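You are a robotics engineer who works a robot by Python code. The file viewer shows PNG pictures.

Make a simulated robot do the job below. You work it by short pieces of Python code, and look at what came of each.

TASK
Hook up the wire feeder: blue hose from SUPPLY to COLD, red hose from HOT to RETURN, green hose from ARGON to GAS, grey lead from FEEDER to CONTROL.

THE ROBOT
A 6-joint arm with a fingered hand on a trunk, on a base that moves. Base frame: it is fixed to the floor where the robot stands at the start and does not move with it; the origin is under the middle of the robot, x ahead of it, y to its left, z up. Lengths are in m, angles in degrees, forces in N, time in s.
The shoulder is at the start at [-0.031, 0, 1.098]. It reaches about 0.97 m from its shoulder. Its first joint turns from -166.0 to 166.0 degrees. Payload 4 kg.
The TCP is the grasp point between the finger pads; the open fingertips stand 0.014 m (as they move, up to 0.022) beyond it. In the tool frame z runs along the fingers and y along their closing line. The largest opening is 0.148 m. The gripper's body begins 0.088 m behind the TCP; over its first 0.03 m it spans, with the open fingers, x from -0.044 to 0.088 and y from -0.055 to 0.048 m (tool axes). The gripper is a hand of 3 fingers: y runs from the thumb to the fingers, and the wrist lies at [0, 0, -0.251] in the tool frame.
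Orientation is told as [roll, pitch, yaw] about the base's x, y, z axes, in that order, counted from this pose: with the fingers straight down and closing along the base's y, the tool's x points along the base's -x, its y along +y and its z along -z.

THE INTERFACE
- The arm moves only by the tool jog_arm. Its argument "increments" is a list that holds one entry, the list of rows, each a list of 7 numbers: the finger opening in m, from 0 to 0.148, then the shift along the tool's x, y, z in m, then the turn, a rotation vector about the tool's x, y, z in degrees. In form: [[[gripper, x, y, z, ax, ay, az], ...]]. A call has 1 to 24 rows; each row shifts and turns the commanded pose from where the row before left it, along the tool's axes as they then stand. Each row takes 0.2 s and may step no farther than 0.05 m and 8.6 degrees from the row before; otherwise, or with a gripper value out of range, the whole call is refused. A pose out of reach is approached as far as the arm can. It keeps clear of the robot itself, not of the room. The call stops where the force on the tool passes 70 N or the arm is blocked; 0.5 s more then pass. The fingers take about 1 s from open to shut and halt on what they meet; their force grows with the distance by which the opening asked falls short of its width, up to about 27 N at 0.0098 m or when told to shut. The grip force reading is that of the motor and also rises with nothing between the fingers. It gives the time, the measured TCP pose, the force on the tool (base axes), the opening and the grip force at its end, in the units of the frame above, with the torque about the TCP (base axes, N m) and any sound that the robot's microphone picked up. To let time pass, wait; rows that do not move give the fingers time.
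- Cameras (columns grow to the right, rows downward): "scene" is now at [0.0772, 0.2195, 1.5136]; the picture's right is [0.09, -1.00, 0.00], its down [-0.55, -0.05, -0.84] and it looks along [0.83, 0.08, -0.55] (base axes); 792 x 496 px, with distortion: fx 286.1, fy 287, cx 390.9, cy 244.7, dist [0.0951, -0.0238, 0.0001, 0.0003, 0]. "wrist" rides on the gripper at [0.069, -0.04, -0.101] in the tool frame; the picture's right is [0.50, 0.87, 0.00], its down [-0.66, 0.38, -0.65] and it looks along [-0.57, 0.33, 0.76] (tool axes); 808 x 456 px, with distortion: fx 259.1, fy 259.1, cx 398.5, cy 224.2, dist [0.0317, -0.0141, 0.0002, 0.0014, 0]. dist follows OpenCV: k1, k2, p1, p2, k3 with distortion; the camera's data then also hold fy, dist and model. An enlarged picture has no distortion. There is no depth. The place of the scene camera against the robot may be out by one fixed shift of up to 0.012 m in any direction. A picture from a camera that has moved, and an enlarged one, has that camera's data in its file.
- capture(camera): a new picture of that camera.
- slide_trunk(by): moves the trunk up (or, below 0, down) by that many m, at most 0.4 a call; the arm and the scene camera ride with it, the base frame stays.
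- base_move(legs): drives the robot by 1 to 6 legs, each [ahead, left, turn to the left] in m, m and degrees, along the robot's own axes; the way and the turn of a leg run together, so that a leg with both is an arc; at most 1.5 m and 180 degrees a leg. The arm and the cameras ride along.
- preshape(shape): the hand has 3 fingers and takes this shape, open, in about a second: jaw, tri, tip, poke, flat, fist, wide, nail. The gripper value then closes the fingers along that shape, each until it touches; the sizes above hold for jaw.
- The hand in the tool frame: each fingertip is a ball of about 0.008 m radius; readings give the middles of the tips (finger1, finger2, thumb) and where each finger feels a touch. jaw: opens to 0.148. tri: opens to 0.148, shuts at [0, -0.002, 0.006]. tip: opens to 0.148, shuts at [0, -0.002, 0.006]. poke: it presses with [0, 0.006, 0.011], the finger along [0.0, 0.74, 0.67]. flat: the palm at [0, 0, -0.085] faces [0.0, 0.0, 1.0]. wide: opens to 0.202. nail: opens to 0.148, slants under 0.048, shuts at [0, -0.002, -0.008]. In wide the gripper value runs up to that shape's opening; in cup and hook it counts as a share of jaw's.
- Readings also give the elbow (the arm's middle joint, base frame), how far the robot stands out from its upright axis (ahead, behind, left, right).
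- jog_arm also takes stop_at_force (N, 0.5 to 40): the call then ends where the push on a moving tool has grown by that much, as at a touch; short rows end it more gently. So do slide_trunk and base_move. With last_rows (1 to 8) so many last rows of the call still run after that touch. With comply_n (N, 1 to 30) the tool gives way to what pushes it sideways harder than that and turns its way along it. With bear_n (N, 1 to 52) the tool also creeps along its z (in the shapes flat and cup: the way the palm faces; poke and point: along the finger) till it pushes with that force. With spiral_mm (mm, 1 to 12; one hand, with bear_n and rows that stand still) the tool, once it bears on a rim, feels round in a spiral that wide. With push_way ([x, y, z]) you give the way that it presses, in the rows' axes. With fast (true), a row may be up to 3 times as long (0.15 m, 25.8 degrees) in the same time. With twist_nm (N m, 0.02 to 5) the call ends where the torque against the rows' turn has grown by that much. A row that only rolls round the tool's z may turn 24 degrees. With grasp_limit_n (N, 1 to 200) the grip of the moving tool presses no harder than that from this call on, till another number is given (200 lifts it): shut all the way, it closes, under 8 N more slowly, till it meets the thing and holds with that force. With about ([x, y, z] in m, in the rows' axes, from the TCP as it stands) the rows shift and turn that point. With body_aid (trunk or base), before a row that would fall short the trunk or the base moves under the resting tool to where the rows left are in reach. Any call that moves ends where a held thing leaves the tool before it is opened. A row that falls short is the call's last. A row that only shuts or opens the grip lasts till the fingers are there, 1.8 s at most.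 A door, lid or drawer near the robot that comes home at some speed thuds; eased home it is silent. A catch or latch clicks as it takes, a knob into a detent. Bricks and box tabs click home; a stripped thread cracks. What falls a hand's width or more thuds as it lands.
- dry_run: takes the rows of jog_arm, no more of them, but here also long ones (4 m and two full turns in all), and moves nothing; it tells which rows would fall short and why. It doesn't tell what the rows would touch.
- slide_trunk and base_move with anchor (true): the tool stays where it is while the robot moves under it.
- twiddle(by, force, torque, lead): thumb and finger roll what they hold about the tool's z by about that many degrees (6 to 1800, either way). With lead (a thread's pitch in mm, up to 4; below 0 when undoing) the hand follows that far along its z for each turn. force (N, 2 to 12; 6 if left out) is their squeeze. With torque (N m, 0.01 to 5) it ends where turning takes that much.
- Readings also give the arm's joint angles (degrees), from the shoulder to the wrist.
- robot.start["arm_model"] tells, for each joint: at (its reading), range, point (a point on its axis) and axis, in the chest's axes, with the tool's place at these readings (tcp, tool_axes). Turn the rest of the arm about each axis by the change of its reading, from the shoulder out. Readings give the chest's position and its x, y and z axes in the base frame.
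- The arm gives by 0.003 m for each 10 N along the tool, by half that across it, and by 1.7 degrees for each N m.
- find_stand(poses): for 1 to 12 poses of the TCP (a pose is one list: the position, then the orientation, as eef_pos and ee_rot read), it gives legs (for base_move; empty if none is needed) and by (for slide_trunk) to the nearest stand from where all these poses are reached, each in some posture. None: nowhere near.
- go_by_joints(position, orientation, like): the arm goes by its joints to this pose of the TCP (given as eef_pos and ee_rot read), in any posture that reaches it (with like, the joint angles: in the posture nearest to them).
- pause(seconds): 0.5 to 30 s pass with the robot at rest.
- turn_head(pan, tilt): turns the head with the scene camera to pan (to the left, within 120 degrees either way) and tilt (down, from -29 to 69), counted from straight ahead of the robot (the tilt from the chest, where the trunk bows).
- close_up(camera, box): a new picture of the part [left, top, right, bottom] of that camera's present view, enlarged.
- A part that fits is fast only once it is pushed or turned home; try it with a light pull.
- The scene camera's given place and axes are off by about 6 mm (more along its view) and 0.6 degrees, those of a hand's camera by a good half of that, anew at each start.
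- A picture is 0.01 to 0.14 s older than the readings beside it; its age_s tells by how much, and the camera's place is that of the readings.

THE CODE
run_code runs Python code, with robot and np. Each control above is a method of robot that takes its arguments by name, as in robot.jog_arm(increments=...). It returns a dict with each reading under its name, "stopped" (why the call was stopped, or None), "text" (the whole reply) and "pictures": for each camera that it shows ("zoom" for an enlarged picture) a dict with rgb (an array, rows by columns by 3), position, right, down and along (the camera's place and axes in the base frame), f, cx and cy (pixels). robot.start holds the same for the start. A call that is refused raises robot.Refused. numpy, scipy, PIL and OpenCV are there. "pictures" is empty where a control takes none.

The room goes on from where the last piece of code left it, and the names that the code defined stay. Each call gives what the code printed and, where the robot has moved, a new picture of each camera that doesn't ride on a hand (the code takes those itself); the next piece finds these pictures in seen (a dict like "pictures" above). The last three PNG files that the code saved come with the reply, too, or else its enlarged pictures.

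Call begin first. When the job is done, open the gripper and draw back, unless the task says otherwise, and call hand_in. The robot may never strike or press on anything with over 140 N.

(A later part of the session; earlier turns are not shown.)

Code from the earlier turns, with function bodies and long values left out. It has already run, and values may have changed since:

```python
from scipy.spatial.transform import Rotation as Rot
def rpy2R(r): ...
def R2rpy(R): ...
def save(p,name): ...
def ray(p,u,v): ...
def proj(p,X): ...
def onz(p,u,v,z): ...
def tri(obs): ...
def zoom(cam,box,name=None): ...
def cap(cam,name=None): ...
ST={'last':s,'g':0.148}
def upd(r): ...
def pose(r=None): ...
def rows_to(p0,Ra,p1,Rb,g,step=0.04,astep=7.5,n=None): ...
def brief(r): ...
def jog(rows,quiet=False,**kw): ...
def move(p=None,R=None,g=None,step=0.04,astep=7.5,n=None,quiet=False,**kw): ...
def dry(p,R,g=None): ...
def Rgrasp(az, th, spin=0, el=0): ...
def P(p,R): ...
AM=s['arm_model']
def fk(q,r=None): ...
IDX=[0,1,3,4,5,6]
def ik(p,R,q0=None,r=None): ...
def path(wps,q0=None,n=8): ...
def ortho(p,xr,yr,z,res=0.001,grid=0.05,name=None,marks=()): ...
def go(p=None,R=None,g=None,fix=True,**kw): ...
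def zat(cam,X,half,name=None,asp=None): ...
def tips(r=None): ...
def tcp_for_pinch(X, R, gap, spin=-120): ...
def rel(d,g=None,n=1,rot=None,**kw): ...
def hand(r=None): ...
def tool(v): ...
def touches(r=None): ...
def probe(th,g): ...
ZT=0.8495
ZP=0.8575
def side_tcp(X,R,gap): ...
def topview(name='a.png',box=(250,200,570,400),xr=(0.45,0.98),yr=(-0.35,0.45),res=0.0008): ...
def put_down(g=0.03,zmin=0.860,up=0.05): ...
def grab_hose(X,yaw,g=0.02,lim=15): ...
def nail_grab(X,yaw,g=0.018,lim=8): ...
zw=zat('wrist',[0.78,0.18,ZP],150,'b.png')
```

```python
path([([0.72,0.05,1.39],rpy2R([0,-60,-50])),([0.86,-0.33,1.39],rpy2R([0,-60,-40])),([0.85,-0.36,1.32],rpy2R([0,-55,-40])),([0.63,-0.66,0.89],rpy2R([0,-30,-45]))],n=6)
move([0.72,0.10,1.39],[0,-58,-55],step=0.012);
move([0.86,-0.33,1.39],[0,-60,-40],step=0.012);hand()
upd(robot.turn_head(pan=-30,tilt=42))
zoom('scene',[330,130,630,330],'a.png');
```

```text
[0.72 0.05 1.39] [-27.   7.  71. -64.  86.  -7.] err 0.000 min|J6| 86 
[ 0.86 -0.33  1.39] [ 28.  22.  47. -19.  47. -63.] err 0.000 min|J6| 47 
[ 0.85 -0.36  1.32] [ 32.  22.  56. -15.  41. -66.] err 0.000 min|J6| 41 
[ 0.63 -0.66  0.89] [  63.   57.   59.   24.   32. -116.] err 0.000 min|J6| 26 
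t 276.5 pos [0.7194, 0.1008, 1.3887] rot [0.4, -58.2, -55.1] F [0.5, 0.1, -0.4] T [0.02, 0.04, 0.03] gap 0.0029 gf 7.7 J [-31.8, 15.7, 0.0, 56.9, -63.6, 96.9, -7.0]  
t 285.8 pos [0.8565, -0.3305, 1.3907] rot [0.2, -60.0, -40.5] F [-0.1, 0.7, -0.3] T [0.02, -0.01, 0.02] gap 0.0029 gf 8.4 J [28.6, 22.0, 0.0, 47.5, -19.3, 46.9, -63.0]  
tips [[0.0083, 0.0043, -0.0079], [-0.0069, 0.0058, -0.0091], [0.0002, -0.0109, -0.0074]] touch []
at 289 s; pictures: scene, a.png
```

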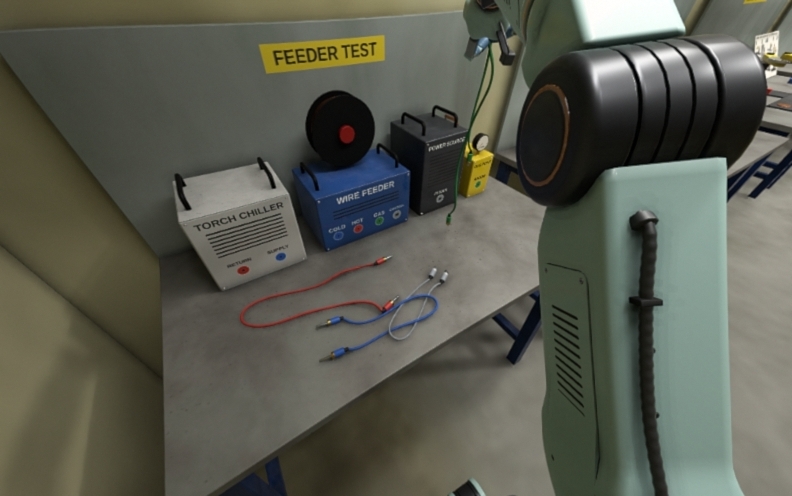

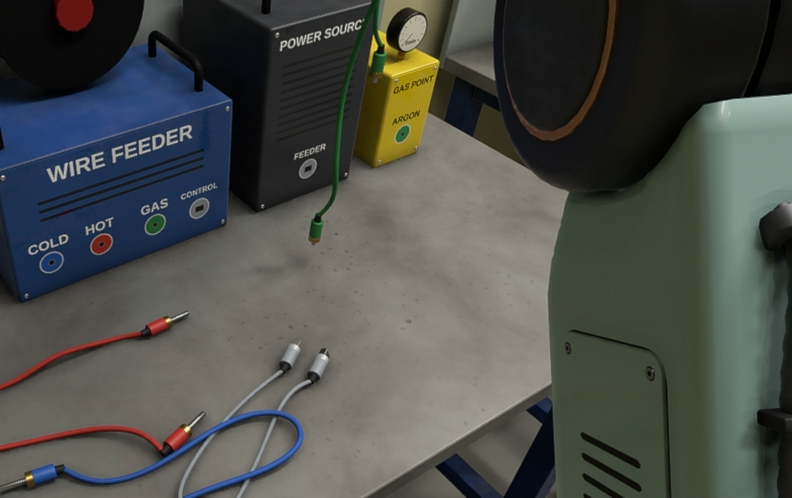

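```python
move([0.87,-0.35,1.35],[0,-58,-40],step=0.012)
move([0.80,-0.46,1.2],[0,-50,-42],step=0.012)
zoom('scene',[380,130,600,300],'a.png')
move([0.71,-0.57,1.03],[0,-40,-44],step=0.012)
move([0.645,-0.65,0.885],[0,-30,-45],step=0.012)
pw=cap('wrist','w.png');print(tips())
zoom('scene',[380,160,600,320],'b.png');
```

```text
t 294.0 pos [0.8698, -0.3508, 1.3502] rot [-0.2, -58.1, -39.9] F [0.1, 0.9, -1.4] T [0.02, 0.03, 0.0] gap 0.0029 gf 7.9 J [30.1, 25.3, 0.0, 47.8, -17.2, 44.5, -64.6]  
t 298.3 pos [0.8031, -0.4602, 1.1982] rot [0.1, -49.8, -41.9] F [-0.8, 0.2, -0.1] T [0.04, 0.03, 0.03] gap 0.0029 gf 8.1 J [42.3, 26.3, 0.0, 68.4, -2.6, 29.2, -78.8]  
t 303.6 pos [0.7096, -0.5684, 1.0308] rot [0.0, -40.1, -44.0] F [0.3, -0.3, -1.1] T [-0.04, 0.0, -0.01] gap 0.0029 gf 8.0 J [54.5, 38.0, 0.0, 73.5, 19.1, 24.0, -105.4]  
t 307.4 pos [0.6456, -0.6516, 0.8863] rot [0.2, -30.3, -44.9] F [0.8, -0.7, -0.1] T [0.0, -0.01, -0.01] gap 0.0029 gf 8.5 J [61.7, 57.6, 0.0, 57.8, 22.5, 32.0, -113.8]  
[[ 0.6413 -0.6394  0.8894]
 [ 0.6506 -0.6485  0.8977]
 [ 0.6351 -0.6566  0.8926]]
at 308 s; pictures: scene, a.png, w.png, b.png
```

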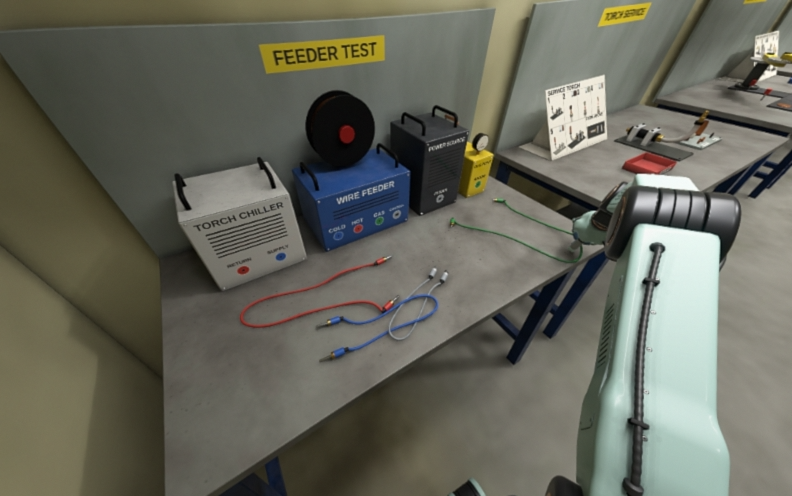

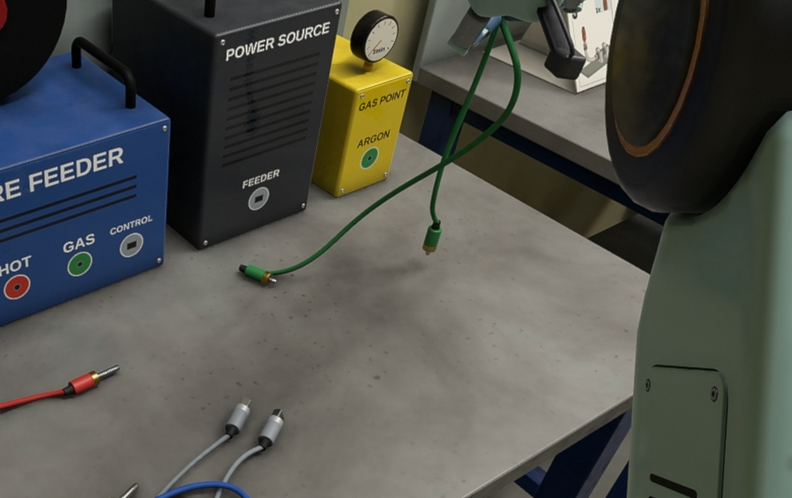

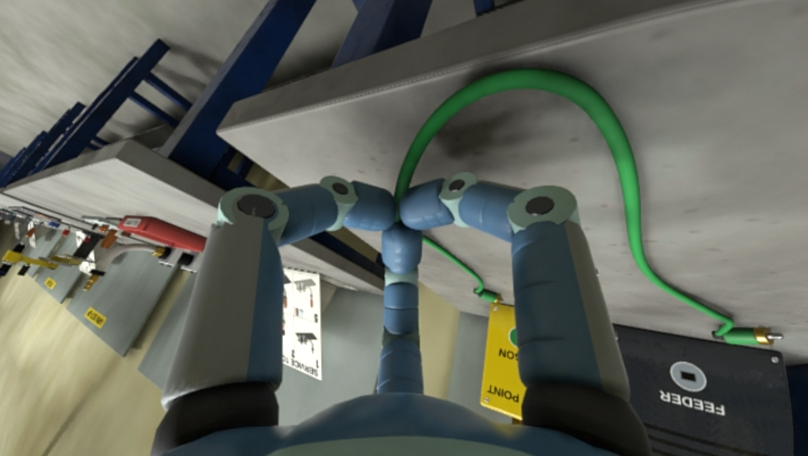

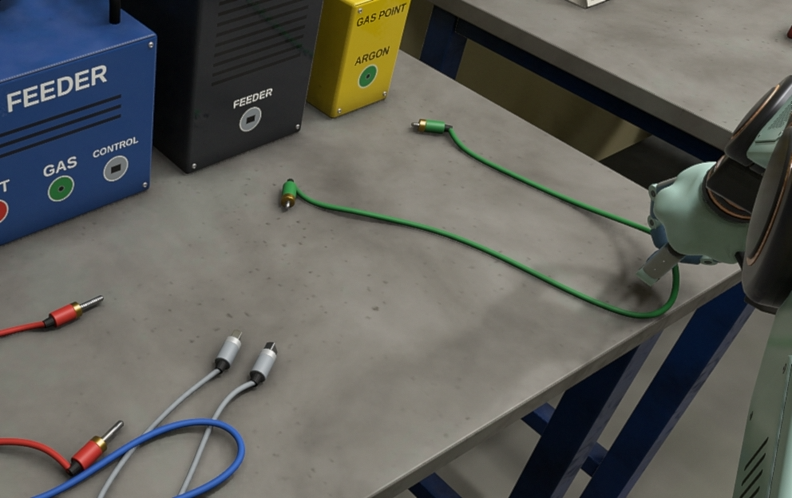

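```python
move([0.675,-0.63,0.875],[0,-25,-45],step=0.01)
p,R=pose();move([p[0],p[1],0.85],R,step=0.004,stop_at_force=2.5)
jog([[0.03,0,0,0,0,0,0]]*3);rel([0,0,0.06],0.03,n=6)
go([0.62,-0.2,1.05],[0,0,-90],0.03,fix=False)
pw=cap('wrist','w.png')
ortho(pw,(0.5,0.85),(-0.35,0.2),0.853,0.0007,0.05,'a.png');
```

```text
t 309.0 pos [0.6746, -0.6295, 0.8753] rot [-0.3, -25.1, -45.1] F [0.1, -0.3, 0.4] T [-0.02, 0.0, 0.02] gap 0.0029 gf 8.2 J [58.3, 61.6, 0.0, 48.8, 14.2, 40.6, -103.1]  
t 311.3 pos [0.6738, -0.6286, 0.8588] rot [-0.2, -24.7, -45.0] F [0.1, -0.1, 1.2] T [0.04, 0.03, 0.03] gap 0.0029 gf 7.8 J [58.1, 63.2, 0.0, 48.2, 14.2, 39.9, -103.2] STOP: stopped in row 7: the force on the tool changed by as much as was asked; the commanded pose now lies on the row's line, as far along as the tool got
t 312.9 pos [0.6745, -0.631, 0.8611] rot [-0.1, -24.5, -45.2] F [0.6, -2.2, 5.2] T [0.24, 0.07, 0.0] gap 0.0312 gf 0.2 J [58.2, 63.2, 0.0, 47.8, 14.3, 40.4, -103.2]  
t 314.7 pos [0.6726, -0.6309, 0.9167] rot [-0.3, -24.7, -45.1] F [0.6, -0.5, -1.0] T [0.0, -0.03, -0.02] gap 0.0311 gf 0.0 J [58.8, 58.5, 0.0, 47.8, 13.3, 44.9, -102.3]  
t 317.8 pos [0.6191, -0.199, 1.0517] rot [0.0, 0.1, -89.9] F [0.3, -0.2, 1.0] T [0.02, -0.01, 0.01] gap 0.0311 gf 0.1 J [30.8, 12.2, 0.0, 99.2, 5.2, 60.9, -26.2]
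at 318 s; pictures: scene, w.png, a.png
```

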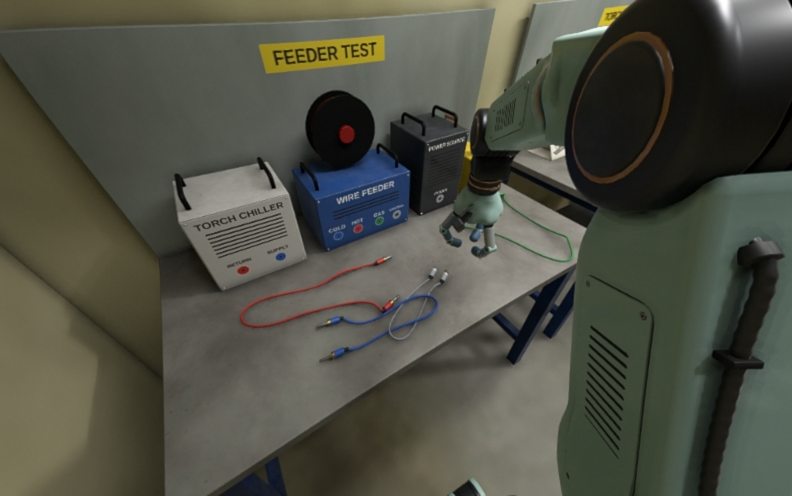

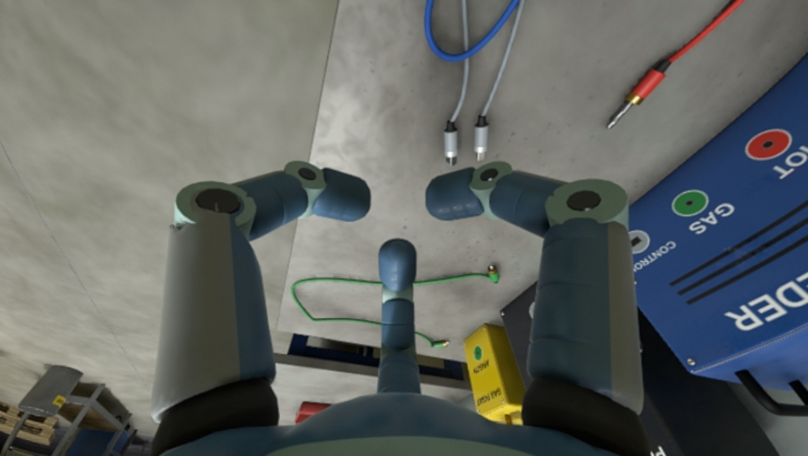

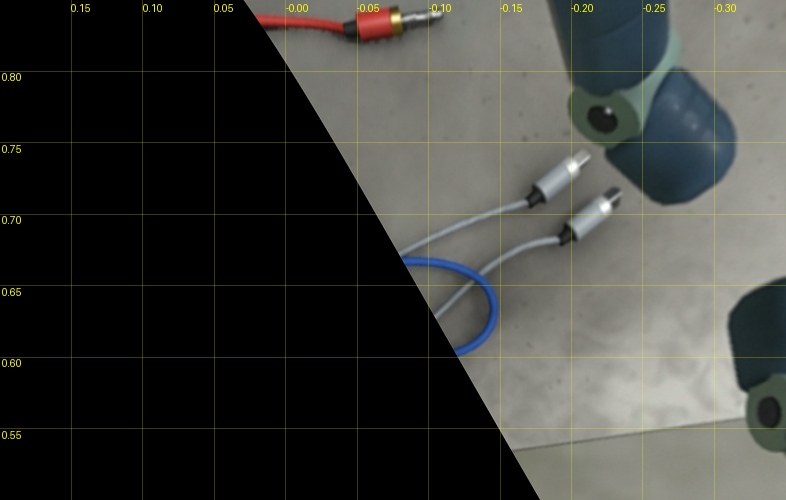

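```python
p0=cap('wrist');pp,RR=pose()
CT={'position':RR.T@(p0['position']-pp),'right':RR.T@p0['right'],'down':RR.T@p0['down'],'along':RR.T@p0['along'],'f':p0['f'],'fy':p0['fy'],'cx':p0['cx'],'cy':p0['cy'],'dist':p0['dist']}
print(CT['position'],CT['along'])
def onplane(p,u,v,n,d):
    o,r=ray(p,u,v);return o+r*(d-o@n)/(r@n)
n1=np.array([0.5,-0.866,0]);e1=np.array([0.866,0.5,0])
for nm,uv,w in [('V PIP',(512,217),0.0095),('V DIP',(449,191),0.0075),('tri.03 PIP',(539,208),0.0095),('tri.03 DIP',(472,174),0.0075)]:
    X=onplane(CT,*uv,n1,w);print(nm,'r',X@e1,'z',X[2])
for nm,uv in [('V thumb PIP',(262,208)),('V thumb DIP',(343,189))]:
    X=onplane(CT,*uv,np.array([1.,0,0]),0.0085);print(nm,X)
```

```text
[ 0.0691 -0.0404 -0.0997] [-0.5685  0.3271  0.7548]
V PIP r 0.04422488642043472 z -0.03921076969512585
V DIP r 0.027723047750641248 z -0.010194429429545793
tri.03 PIP r 0.051689960250540026 z -0.0396863639844757
tri.03 DIP r 0.03847030057856953 z -0.005891225223581653
V thumb PIP [ 0.0085 -0.0519 -0.0385]
V thumb DIP [ 0.0085 -0.031  -0.0124]
at 318 s; pictures: none, as the robot has not moved
```

```python
upd(robot.preshape(shape='jaw'));ST['g']=0.148
Rg=Rgrasp(-88-23,43,-120)
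path([([0.80,-0.05,1.0],Rg),([0.835,-0.06,0.87],Rg),([0.8,0.1,1.0],Rgrasp(-50-23,43,-120)),([0.82,0.3,0.9],Rgrasp(7-23,43,-120)),([0.9,0.3,0.9],Rgrasp(7-23,43,-120))])
go([0.80,-0.05,1.02],Rg,0.05,fix=False)
go([0.83,-0.04,0.93],Rg,0.05,fix=False)
zw=zat('wrist',[0.835,-0.07,ZP],150,'w.png')
ortho(zw,(0.79,0.88),(-0.13,0.0),ZP,0.0002,0.01,'a.png',marks=tips());
```

```text
[ 0.8  -0.05  1.  ] [ -4.  57.  36. -37. 102. 182.] err 0.000 min|J6| 41 LIMIT
[ 0.835 -0.06   0.87 ] [ -3.  79.  12. -38. 101. 179.] err 0.043 min|J6| 101 LIMIT
[0.8 0.1 1. ] [-20.  43.  64. -46.  78. 176.] err 0.000 min|J6| 78 LIMIT
[0.82 0.3  0.9 ] [-30.  47.  78. -69.  40. 164.] err 0.000 min|J6| 40 
[0.9 0.3 0.9] [-26.  57.  55. -56.  43. 145.] err 0.000 min|J6| 40 
t 323.5 pos [0.7892, -0.061, 1.0221] rot [28.8, 32.1, 122.1] F [-0.4, -1.1, 0.5] T [0.0, 0.01, 0.03] gap 0.049 gf 0.0 J [-3.6, 46.5, 0.0, 52.7, -38.2, 91.8, 172.4]  
t 324.0 pos [0.791, -0.0616, 1.0184] rot [28.8, 32.1, 121.7] F [0.5, 1.2, 0.3] T [0.02, -0.02, 0.0] gap 0.049 gf 0.1 J [-3.6, 47.6, 0.0, 51.1, -38.0, 92.5, 172.5]
at 324 s; pictures: scene, w.png, a.png
```

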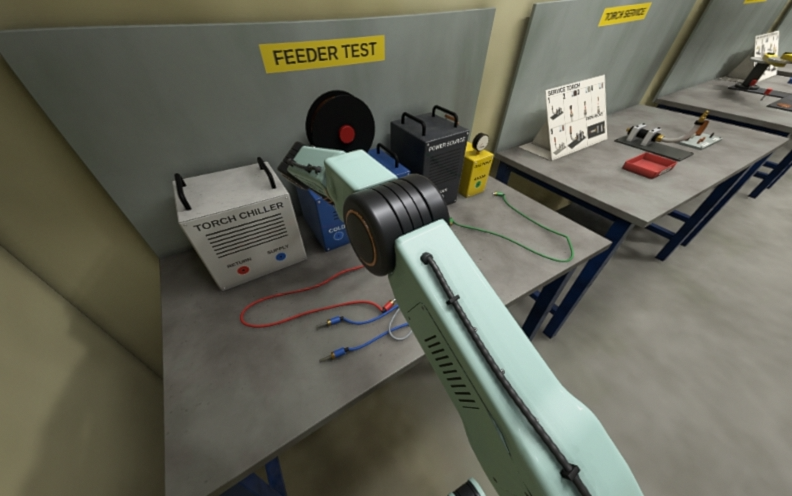

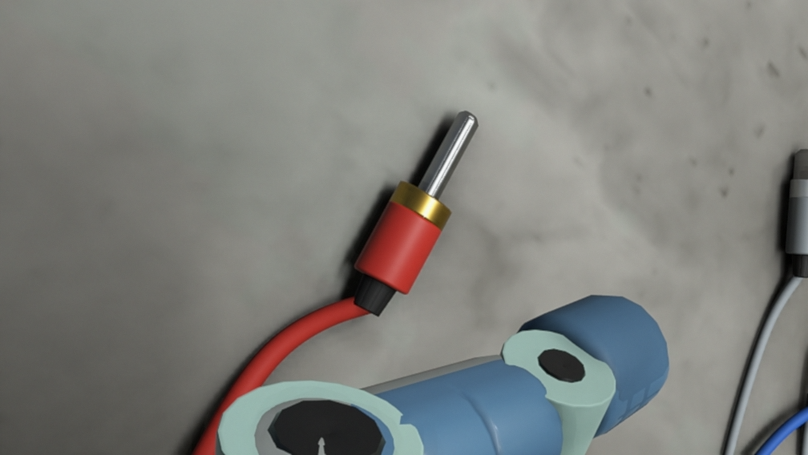

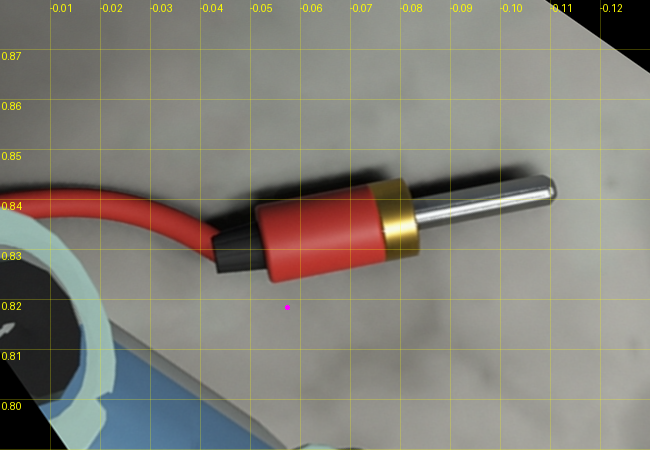

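```python
AZ=7.0
NV=np.array([np.cos(np.radians(AZ)),np.sin(np.radians(AZ)),0]);TV=np.array([-NV[1],NV[0],0]);UV=np.array([0,0,1.])
def nt(X): return np.array([X@NV,X@TV,X[2]])
def xy(n,t,z): return n*NV+t*TV+z*UV
BOX=[((0.935,-0.85,0.8),(1.3,0.29,1.12)),((0.935,-0.66,0.8),(1.3,-0.40,1.24)),((0.99,-0.36,0.8),(1.3,-0.05,1.32)),((-1,0.47,0),(2,1,3)),((0.47,-0.95,0.7),(1.3,0.38,ZT))]
def clear(q):
    p,R,pts=fk(q);W=pts[5];E=pts[3]
    S=[(W,0.06),((W+E)/2,0.065),(W*0.75+E*0.25,0.06),(E,0.075),(p+R@[0,0,-0.18],0.045),(p+R@[0,0,-0.11],0.045),(p+R@[0.072,-0.042,-0.105],0.022)]
    m=9
    for c,rad in S:
        c=nt(c)
        for lo,hi in BOX: m=min(m,np.linalg.norm(np.maximum(0,np.maximum(np.array(lo)-c,c-np.array(hi))))-rad)
    return m
def path(wps,q0=None,n=6,verbose=True):
    p0,Ra=pose() if q0 is None else fk(q0)[:2];q=np.array(ST['last']['joint angles'] if q0 is None else q0,float);allok=True
    for p1,Rb in wps:
        Rb=rpy2R(Rb) if np.ndim(Rb)==1 else Rb
        p1=np.array(p1,float);rv=Rot.from_matrix(Ra.T@Rb).as_rotvec();mn=999;cl=9;ok=True;em=0
        for k in range(1,n+1):
            q,e=ik(p0+(p1-p0)*k/n,Ra@Rot.from_rotvec(rv*k/n).as_matrix(),q);mn=min(mn,abs(q[5]));cl=min(cl,clear(q));em=max(em,e)
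            ok&=all(AM['range'][i][0]<=q[i]<=AM['range'][i][1] for i in IDX)
        good=ok and em<0.003 and cl>0;allok&=good
        if verbose or not good: print(np.round(p1,3),np.round(q[IDX]),'err %.3f'%em,'min|J6| %.0f'%mn,'clear %.3f'%cl,'' if ok else 'LIMIT')
        p0,Ra=p1,Rb
    ST['q']=q
    return allok
def sgo(p,R,g=None,fix=False,**kw):
    if not path([(p,R)],verbose=False): raise RuntimeError('path not ok')
    return go(p,R,g,fix=fix,**kw)
Rg=Rgrasp(-79+23,43,0)
path([([0.76,-0.06,1.05],Rg),([0.835,-0.06,0.87],Rg),([0.8,0.1,1.0],Rgrasp(-40+23,43,0)),([0.82,0.3,0.9],Rgrasp(7+23,43,0)),([0.89,0.3,0.9],Rgrasp(7+23,43,0))])
```

```text
[ 0.76 -0.06  1.05] [ -5.  19. 100. -57.  50. 285.] err 0.000 min|J6| 50 clear 0.077 LIMIT
[ 0.835 -0.06   0.87 ] [ -3.  45.  86. -67.  43. 299.] err 0.000 min|J6| 43 clear 0.056 LIMIT
[0.8 0.1 1. ] [-14.  22. 104. -74.  27. 280.] err 0.000 min|J6| 27 clear 0.078 LIMIT
[0.82 0.3  0.9 ] [ -18.   39.   92. -207.    3.  381.] err 0.000 min|J6| 3 clear 0.072 LIMIT
[0.89 0.3  0.9 ] [ -16.   47.   75. -332.    8.  505.] err 0.000 min|J6| 2 clear 0.003 LIMIT
at 324 s; pictures: none, as the robot has not moved
```

```python
def by_joints(p,R,seed):
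    R=rpy2R(R) if np.ndim(R)==1 else R
    q,e=ik(np.array(p,float),R,seed);print('target q',np.round(q),round(e,4))
    assert e<0.002 and all(AM['range'][i][0]<=q[i]<=AM['range'][i][1] for i in IDX)
    q0=np.array(ST['last']['joint angles']);cl=min(clear(q0+(q-q0)*k/12) for k in range(13));print('clear',round(cl,3));assert cl>0.03
    r=upd(robot.go_by_joints(position=[float(x) for x in p],orientation=[float(x) for x in R2rpy(R)],like=[float(x) for x in q]));brief(r);return r
move([0.70,-0.08,1.10],None)
by_joints([0.72,-0.06,1.10],Rg,[-5,10,0,100,-50,55,-75])
upd(robot.preshape(shape='tri'));ST['g']=0.148
jog([[0.026,0,0,0,0,0,0]]*2,quiet=True)
X=np.array([0.8325,-0.0615,0.858])
T=tcp_for_pinch(X,Rg,0.026,0)
sgo(T+[0,0,0.025],Rg,0.026,fix=True);print(tips())
zw=zat('wrist',[0.835,-0.07,ZP],110,'w.png')
ortho(zw,(0.79,0.88),(-0.13,0.0),ZP,0.0002,0.01,'a.png',marks=tips());
```

```text
t 324.7 pos [0.7788, -0.0662, 1.0324] rot [29.1, 31.6, 121.9] F [-0.3, -0.6, 0.1] T [0.02, 0.03, 0.0] gap 0.049 gf 0.1 J [-3.4, 44.5, 0.0, 55.1, -37.8, 91.9, 172.5]  
target q [ -6.  10.   0. 105. -54.  53. -78.] 0.0
clear 0.047
t 329.3 pos [0.7188, -0.0592, 1.1007] rot [-43.0, -0.3, 34.1] F [0.4, -0.1, 0.3] T [0.03, 0.03, 0.0] gap 0.049 gf 0.0 J [-6.2, 9.7, 0.0, 104.6, -54.2, 52.9, -78.3]  
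t 335.1 pos [0.836, -0.0642, 0.8951] rot [-43.3, 0.1, 33.9] F [0.7, -0.5, 0.0] T [0.02, 0.0, -0.01] gap 0.0248 gf 0.1 J [-2.9, 42.4, 0.0, 85.7, -65.3, 44.0, -64.5]  
[[ 0.819  -0.072   0.884 ]
 [ 0.8481 -0.0511  0.8832]
 [ 0.8473 -0.0798  0.9054]]
at 335 s; pictures: scene, w.png, a.png
```

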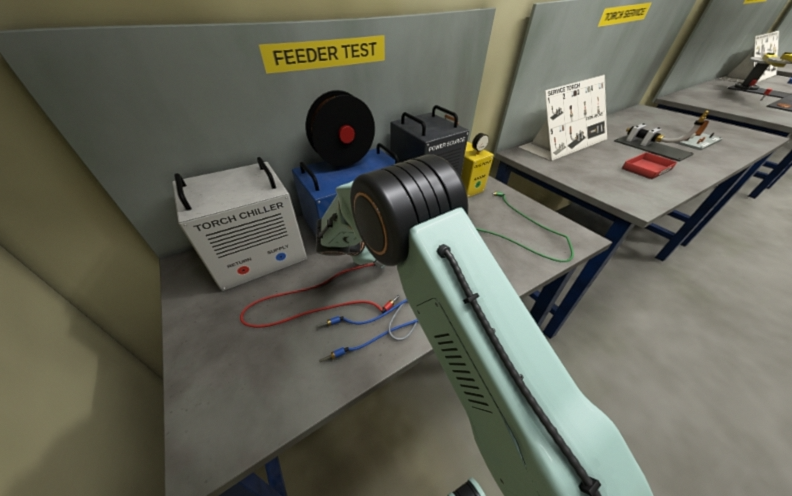

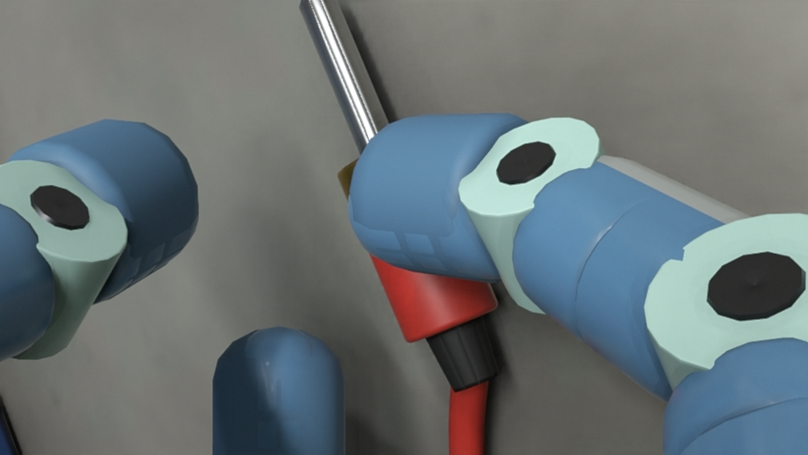

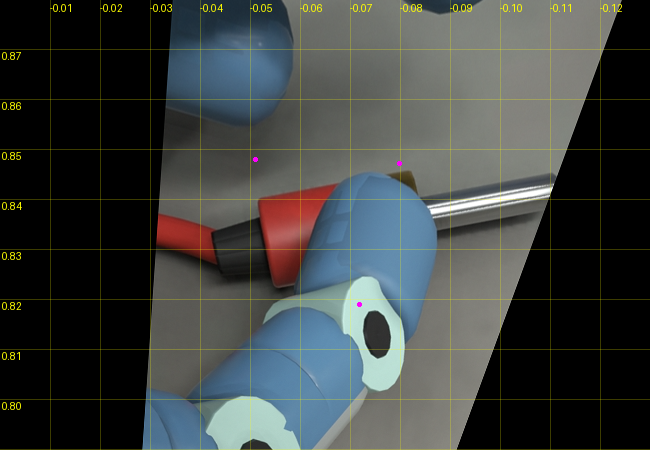

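```python
X=np.array([0.8335,-0.0635,0.858])
T=tcp_for_pinch(X,Rg,0.026,0)
move(T+[0,0,0.012],Rg,quiet=True)
r=move(T+[0,0,-0.005],Rg,0.026,step=0.002,stop_at_force=4);rel([0,0,-0.0015]);hand();print(tips())
r=jog([[0.0,0,0,0,0,0,0]]*5,grasp_limit_n=8);hand();print(tips())
zw=zoom('wrist',[300,130,500,260],'a.png')
for i in range(4):
    r=jog([[0.0]+tool([0,0,0.003])+[0,0,0]]);hand()
    if r['stopped']: break
print(tips())
zw=zoom('wrist',[300,130,500,260],'w.png')
```

```text
t 337.8 pos [0.8342, -0.0663, 0.8702] rot [-42.8, 0.0, 33.8] F [0.2, -0.1, 3.8] T [-0.03, 0.01, 0.02] gap 0.0274 gf 0.1 J [-2.6, 44.7, 0.0, 85.7, -67.1, 42.7, -61.8] STOP: stopped in row 7: the force on the tool changed by as much as was asked; the commanded pose now lies on the row's line, as far along as the tool got
t 338.2 pos [0.8345, -0.0663, 0.8705] rot [-42.8, 0.0, 33.8] F [-0.5, -0.1, 4.7] T [-0.02, 0.0, -0.04] gap 0.0268 gf 0.1 J [-2.6, 44.7, 0.0, 85.5, -67.0, 42.7, -61.9]  
tips [[0.0186, 0.0099, 0.0047], [-0.0187, 0.0102, 0.0048], [-0.0006, -0.0211, 0.0057]] touch ['touch: [[0.0144, 0.0129, 0.0151], [-0.0143, 0.0129, 0.015], -]']
[[ 0.8168 -0.0733  0.8603]
 [ 0.8477 -0.0524  0.86  ]
 [ 0.8458 -0.082   0.8807]]
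t 340.2 pos [0.8353, -0.0659, 0.8679] rot [-42.8, 0.0, 33.8] F [-0.1, -0.3, 1.9] T [-0.04, 0.0, -0.03] gap 0.0135 gf 5.9 J [-2.6, 44.9, 0.0, 85.5, -67.1, 42.7, -61.8]  
tips [[0.0151, 0.0065, 0.0045], [-0.0132, 0.0059, 0.0052], [-0.0008, -0.0104, 0.0048]] touch ['touch: [[0.0088, 0.0069, 0.0073], [-0.0068, 0.0067, 0.0047], [0.0006, -0.0045, 0.0086]]']
[[ 0.8218 -0.0729  0.8602]
 [ 0.8458 -0.0579  0.8601]
 [ 0.842  -0.0745  0.8714]]
t 340.8 pos [0.8347, -0.0653, 0.8697] rot [-42.8, 0.0, 33.8] F [-0.4, 1.0, -1.0] T [-0.02, 0.03, -0.03] gap 0.013 gf 6.0 J [-2.6, 44.6, 0.0, 85.6, -66.9, 42.7, -62.1]  
tips [[0.0149, 0.0057, 0.0049], [-0.0132, 0.0059, 0.0052], [-0.0002, -0.0085, 0.0036]] touch ['touch: [[0.0094, 0.007, 0.0057], [-0.0068, 0.0066, 0.0047], [0.0007, -0.0041, 0.008]]']
t 341.3 pos [0.8349, -0.0659, 0.8724] rot [-42.8, 0.0, 33.8] F [-0.6, 0.4, -0.8] T [0.0, 0.02, -0.01] gap 0.0129 gf 5.4 J [-2.6, 44.4, 0.0, 85.6, -66.7, 42.8, -62.3]  
tips [[0.014, 0.0067, 0.0047], [-0.0132, 0.0059, 0.0052], [-0.0006, -0.0081, 0.0033]] touch ['touch: [[0.0086, 0.0071, 0.0072], [-0.0066, 0.0073, 0.0056], [0.0011, -0.0032, 0.0082]]']
t 342.0 pos [0.8355, -0.0652, 0.875] rot [-42.8, 0.0, 33.8] F [-1.0, 0.0, -0.7] T [0.01, 0.02, -0.03] gap 0.013 gf 5.7 J [-2.6, 44.1, 0.0, 85.6, -66.4, 42.9, -62.7]  
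tips [[0.014, 0.0073, 0.0044], [-0.0132, 0.0059, 0.0052], [-0.0006, -0.0081, 0.0033]] touch ['touch: [[0.0081, 0.0078, 0.0069], [-0.0074, 0.0077, 0.0053], [0.0006, -0.0034, 0.0082]]']
t 342.5 pos [0.8348, -0.0653, 0.8781] rot [-42.8, 0.0, 33.8] F [0.6, 0.9, -0.1] T [0.01, 0.0, 0.02] gap 0.0115 gf 5.3 J [-2.6, 43.6, 0.0, 85.9, -66.2, 43.0, -62.9]  
tips [[0.014, 0.0073, 0.0044], [-0.0132, 0.0059, 0.0052], [-0.0004, -0.0078, 0.0048]] touch ['touch: [[0.0079, 0.0069, 0.0067], [-0.0068, 0.0067, 0.005], [0.0002, -0.0028, 0.0091]]']
[[ 0.8218 -0.0711  0.8699]
 [ 0.8453 -0.0573  0.8703]
 [ 0.8401 -0.0725  0.8799]]
at 343 s; pictures: scene, a.png, w.png
```

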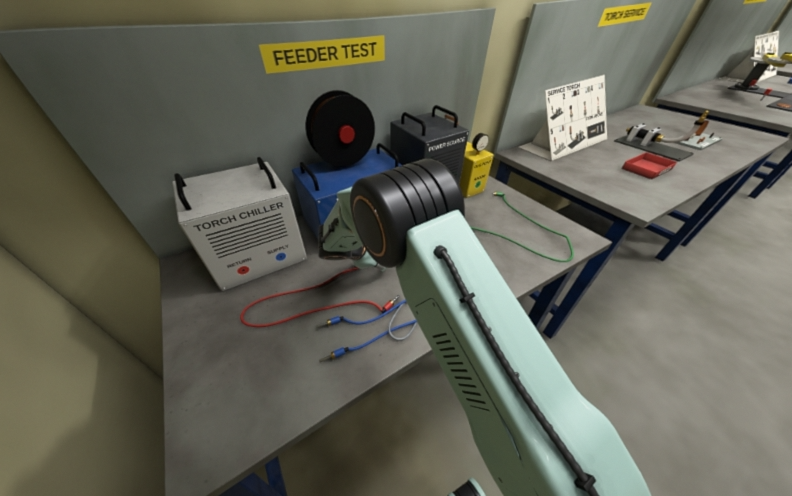

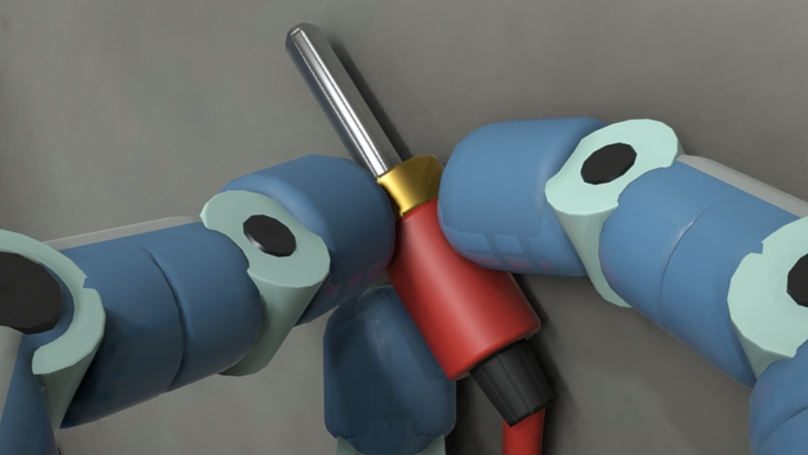

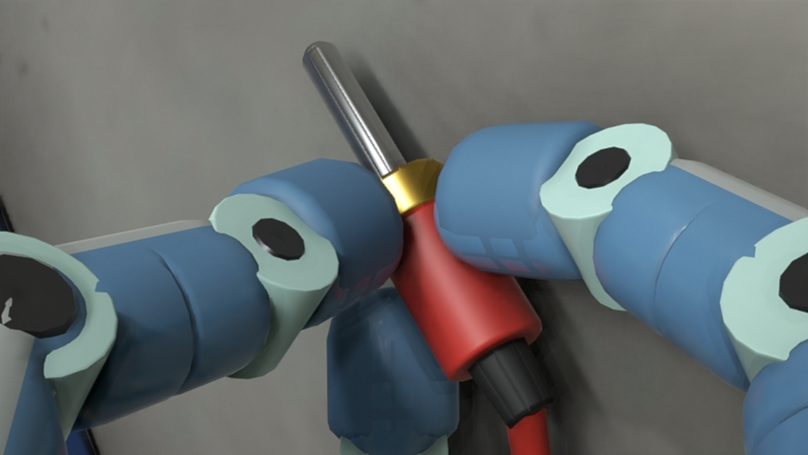

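```python
for f in (12,15,15,20,20):
    r=jog([[0.0,0,0,0,0,0,0]]*12,grasp_limit_n=f);hand()
    if r['stopped']: break
zw=zoom('wrist',[300,130,500,260],'w.png')
```

```text
t 345.0 pos [0.835, -0.0654, 0.8781] rot [-42.8, 0.0, 33.8] F [-1.1, -0.1, 0.0] T [0.02, 0.0, 0.0] gap 0.0127 gf 8.0 J [-2.6, 43.6, 0.0, 85.9, -66.2, 43.0, -62.9]  
tips [[0.0131, 0.0056, 0.0049], [-0.0132, 0.0059, 0.0052], [-0.0005, -0.0081, 0.0039]] touch ['touch: [[0.008, 0.0069, 0.0064], [-0.0068, 0.0077, 0.0046], [0.0014, -0.0024, 0.008]]']
t 347.5 pos [0.835, -0.0654, 0.8781] rot [-42.8, 0.0, 33.8] F [-0.7, 0.1, 0.5] T [-0.01, -0.02, 0.02] gap 0.0121 gf 10.6 J [-2.6, 43.6, 0.0, 85.9, -66.2, 43.0, -62.9]  
tips [[0.0131, 0.0056, 0.0049], [-0.012, 0.006, 0.0044], [-0.0005, -0.0081, 0.0039]] touch ['touch: [[0.0081, 0.007, 0.0061], [-0.007, 0.0077, 0.005], [0.0012, -0.0031, 0.0076]]']
t 350.0 pos [0.835, -0.0654, 0.8781] rot [-42.8, 0.0, 33.8] F [0.0, -0.1, -0.4] T [0.03, 0.0, 0.0] gap 0.0121 gf 10.6 J [-2.6, 43.6, 0.0, 85.9, -66.2, 43.0, -62.9]  
tips [[0.0131, 0.0056, 0.0049], [-0.012, 0.006, 0.0044], [-0.0005, -0.0081, 0.0039]] touch ['touch: [[0.0082, 0.0068, 0.0062], [-0.0068, 0.0069, 0.0053], [0.0014, -0.0035, 0.0087]]']
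t 352.9 pos [0.835, -0.0654, 0.8781] rot [-42.8, 0.0, 33.8] F [0.4, 0.3, 0.1] T [-0.02, -0.01, -0.02] gap 0.0121 gf 14.0 J [-2.6, 43.6, 0.0, 85.9, -66.2, 43.0, -62.9]  
tips [[0.012, 0.0063, 0.0043], [-0.0117, 0.0066, 0.0038], [-0.0002, -0.007, 0.004]] touch ['touch: [[0.0082, 0.0068, 0.0055], [-0.0074, 0.007, 0.0052], [0.0015, -0.0013, 0.0078]]']
t 355.8 pos [0.835, -0.0654, 0.8781] rot [-42.8, 0.0, 33.8] F [0.0, 0.0, 0.3] T [0.03, -0.01, 0.0] gap 0.0129 gf 14.0 J [-2.6, 43.6, 0.0, 85.9, -66.2, 43.0, -62.9]  
tips [[0.012, 0.0063, 0.0043], [-0.0117, 0.0066, 0.0038], [-0.0002, -0.007, 0.004]] touch ['touch: [[0.0086, 0.0075, 0.0051], [-0.0065, 0.0063, 0.0054], [0.0005, -0.0019, 0.0071]]']
at 356 s; pictures: scene, w.png
```

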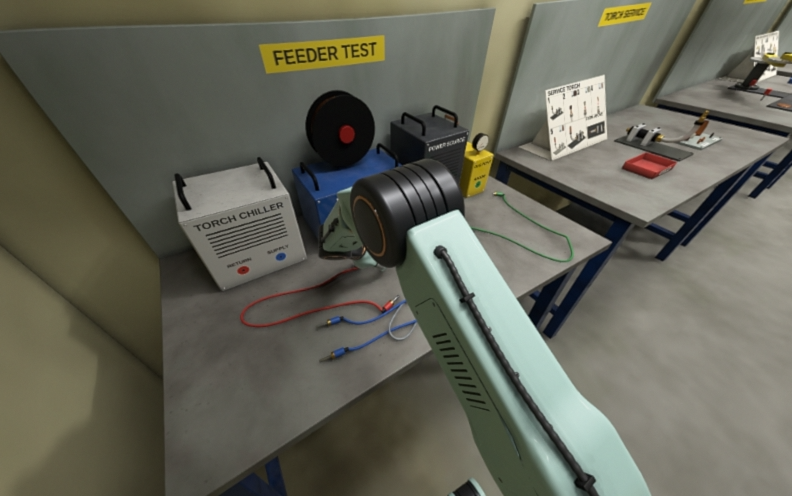

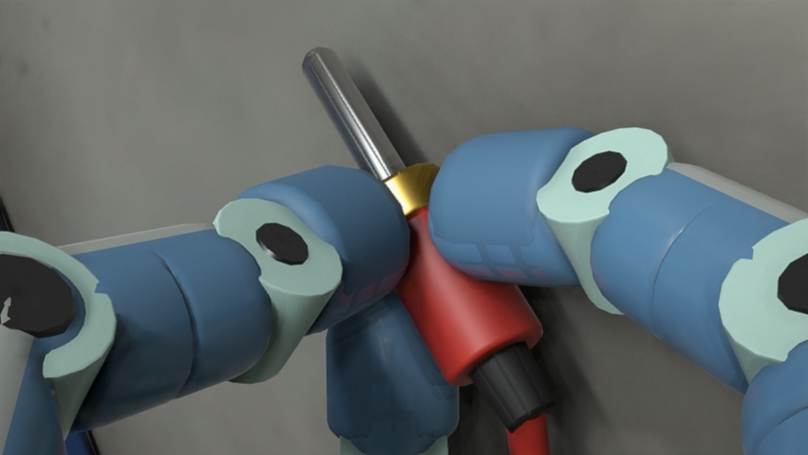

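```python
W=[([0.82,-0.02,0.95],Rgrasp(-50,43,0)),([0.80,0.14,0.97],Rgrasp(-25,43,0)),([0.80,0.33,0.93],Rgrasp(-2,43,0)),([0.81,0.34,0.89],Rgrasp(-2,43,0))]
if path(W):
    for p,R in W:
        r=move(p,R,step=0.012);hand()
        if r['stopped']: break
zw=zoom('wrist',[300,130,500,260],'w.png')
pw=cap('wrist','a.png')
```

```text
[ 0.82 -0.02  0.95] [ -7.  34.  91. -64.  44. -69.] err 0.000 min|J6| 43 clear 0.076 
[0.8  0.14 0.97] [-20.  29.  97. -71.  37. -73.] err 0.000 min|J6| 37 clear 0.124 
[0.8  0.33 0.93] [-31.  40.  85. -73.  31. -82.] err 0.000 min|J6| 31 clear 0.116 
[0.81 0.34 0.89] [-31.  46.  81. -76.  30. -78.] err 0.000 min|J6| 30 clear 0.076 
t 357.8 pos [0.8196, -0.0194, 0.9487] rot [-43.1, -0.1, 39.9] F [0.0, -1.0, 0.4] T [-0.02, 0.0, 0.02] gap 0.0129 gf 14.0 J [-6.9, 34.0, 0.0, 91.6, -64.1, 44.1, -68.3]  
tips [[0.012, 0.0063, 0.0043], [-0.0117, 0.0066, 0.0038], [-0.0002, -0.007, 0.004]] touch ['touch: [[0.0084, 0.0068, 0.0046], [-0.0075, 0.007, 0.0045], [0.0001, -0.0022, 0.0069]]']
t 361.0 pos [0.7997, 0.1394, 0.9732] rot [-43.1, 0.0, 65.1] F [-0.5, 0.1, 0.0] T [0.02, 0.02, 0.04] gap 0.0102 gf 14.3 J [-19.7, 28.9, 0.0, 97.6, -71.1, 37.1, -72.8]  
tips [[0.0121, 0.003, 0.0037], [-0.0107, 0.0031, 0.0033], [-0.0001, -0.003, 0.0019]] touch ['touch: [[0.0074, 0.0049, 0.0107], [-0.0077, 0.0052, 0.0102], -]']
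t 365.1 pos [0.8001, 0.3303, 0.9304] rot [-43.0, -0.2, 87.9] F [-0.4, 0.1, -0.4] T [0.04, 0.01, -0.01] gap 0.0086 gf 14.6 J [-31.3, 40.1, 0.0, 85.4, -73.1, 31.1, -81.0]  
tips [[0.0121, 0.003, 0.0037], [-0.0111, 0.0025, 0.0042], [-0.0001, -0.003, 0.0019]] touch ['touch: [[0.0077, 0.0052, 0.0117], [-0.0074, 0.0048, 0.0108], -]']
t 366.4 pos [0.8106, 0.3382, 0.8873] rot [-43.0, -0.2, 87.9] F [-0.3, 0.3, -0.8] T [0.01, 0.0, -0.02] gap 0.0086 gf 13.9 J [-31.1, 46.1, 0.0, 81.4, -76.4, 30.4, -77.4]  
tips [[0.0121, 0.003, 0.0037], [-0.0111, 0.0025, 0.0042], [0.0, -0.0025, 0.0021]] touch ['touch: [[0.0079, 0.0051, 0.0124], [-0.0078, 0.0045, 0.0112], -]']
at 366 s; pictures: scene, w.png, a.png
```

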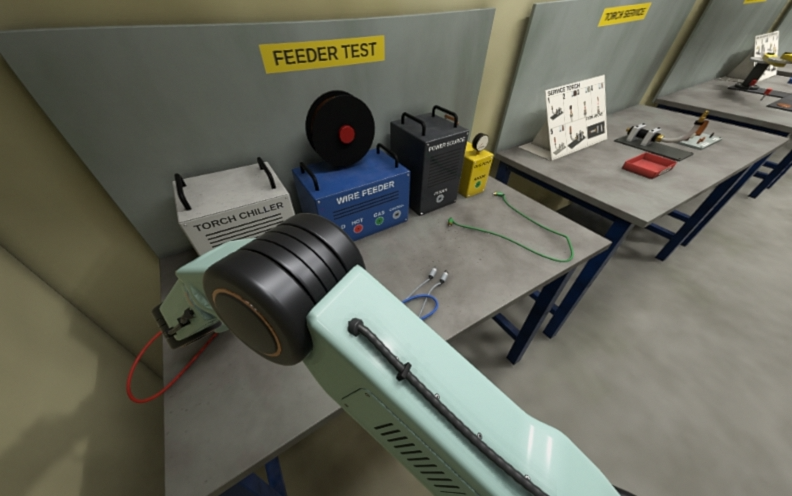

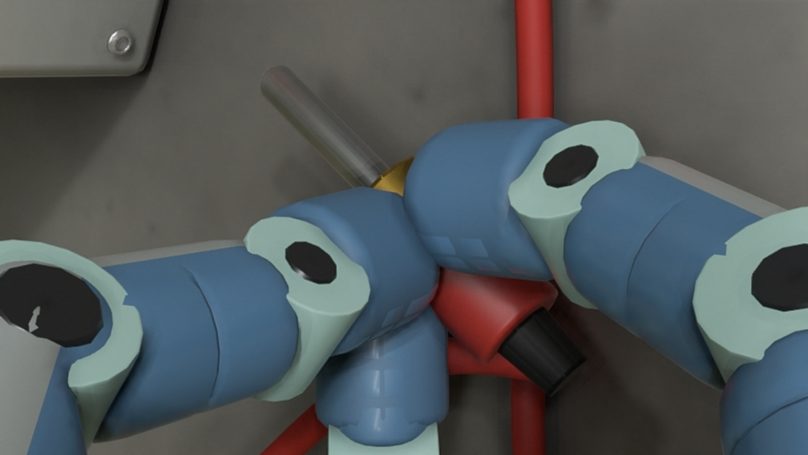

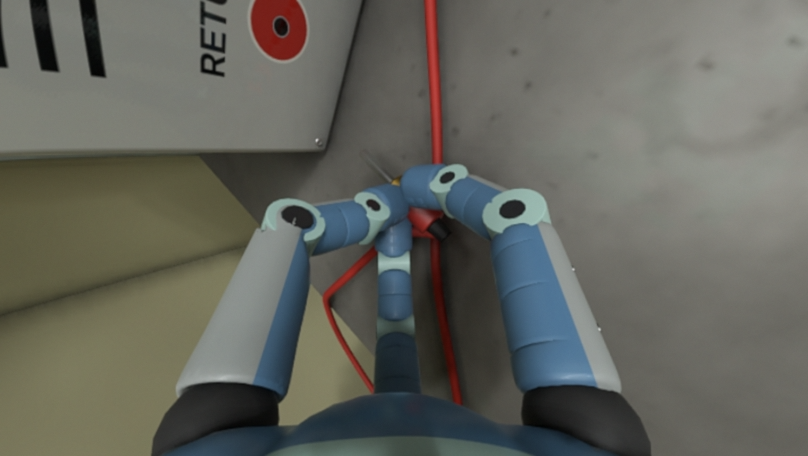

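```python
r=move([0.815,0.13,0.89],Rgrasp(-25,43,0),step=0.012);hand()
pw=cap('wrist','w.png')
```

```text
t 370.5 pos [0.8127, 0.132, 0.8914] rot [-43.0, 0.7, 65.1] F [-0.4, -0.3, 0.2] T [0.03, 0.03, 0.0] gap 0.0086 gf 13.9 J [-17.8, 38.4, 0.0, 95.7, -81.1, 34.2, -62.0]  
tips [[0.0121, 0.003, 0.0037], [-0.0111, 0.0025, 0.0042], [0.0, -0.0025, 0.0021]] touch ['touch: [[0.0087, 0.0052, 0.0124], [-0.007, 0.0043, 0.0117], -]']
at 370 s; pictures: scene, w.png
```

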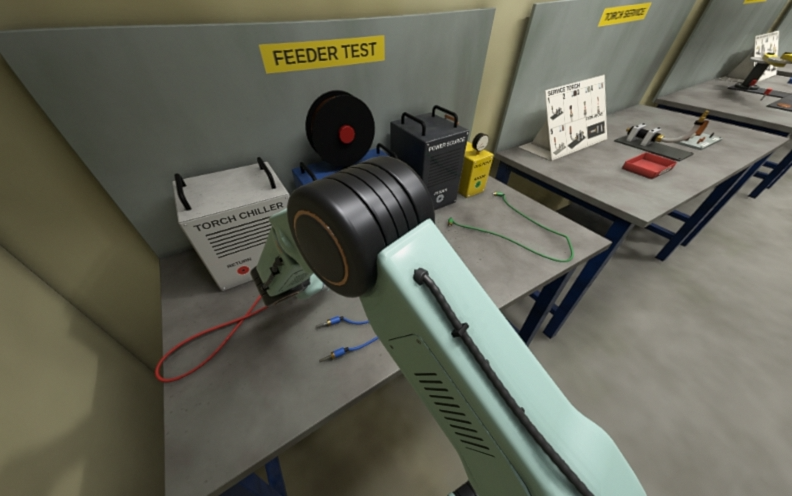

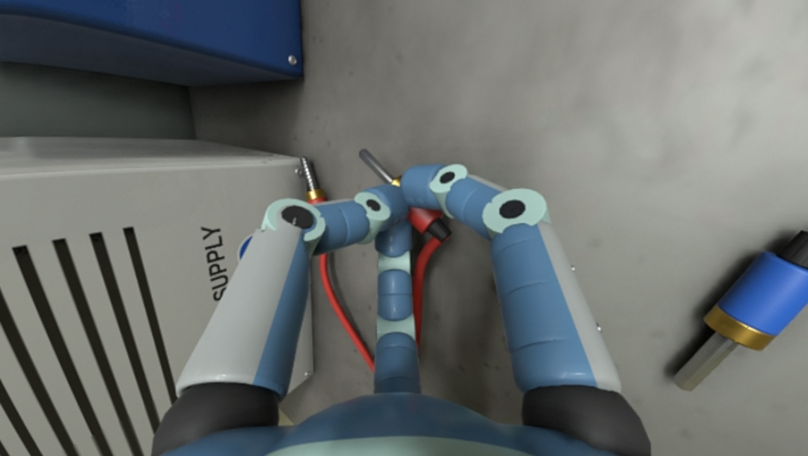

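```python
W=[([0.80,0.0,0.89],Rgrasp(-45,43,0)),([0.81,-0.15,0.89],Rgrasp(-58,43,0))]
if path(W):
    for p,R in W:
        r=move(p,R,step=0.012);hand()
        if r['stopped']: break
upd(robot.turn_head(pan=-15,tilt=42))
topview('a.png');
```

```text
[0.8  0.   0.89] [ -8.  37.  98. -76.  39. -56.] err 0.000 min|J6| 35 clear 0.076 
[ 0.81 -0.15  0.89] [  5.  39.  93. -71.  38. -62.] err 0.000 min|J6| 38 clear 0.076 
t 373.3 pos [0.7996, -0.0004, 0.8903] rot [-42.9, -0.4, 45.0] F [-0.2, 0.3, 0.1] T [0.03, -0.01, 0.01] gap 0.0085 gf 14.1 J [-8.4, 37.0, 0.0, 98.5, -76.8, 38.3, -55.3]  
tips [[0.0121, 0.003, 0.0037], [-0.0111, 0.0025, 0.0042], [0.0, -0.0025, 0.0021]] touch ['touch: [[0.0087, 0.0052, 0.0122], [-0.0072, 0.0047, 0.0103], -]']
t 375.8 pos [0.8075, -0.1009, 0.891] rot [-42.7, 0.0, 36.1] F [0.4, -0.3, 0.7] T [0.0, -0.01, 0.03] gap 0.0001 gf 0.1 J [1.0, 38.2, 0.0, 95.1, -72.8, 37.6, -59.8] STOP: stopped in row 11: the held thing left the tool; the commanded pose is now the measured one
tips [[0.0109, 0.0036, 0.0076], [-0.0099, 0.0054, 0.0087], [-0.0002, -0.0032, 0.0052]] touch []
at 377 s; pictures: scene, a.png
```

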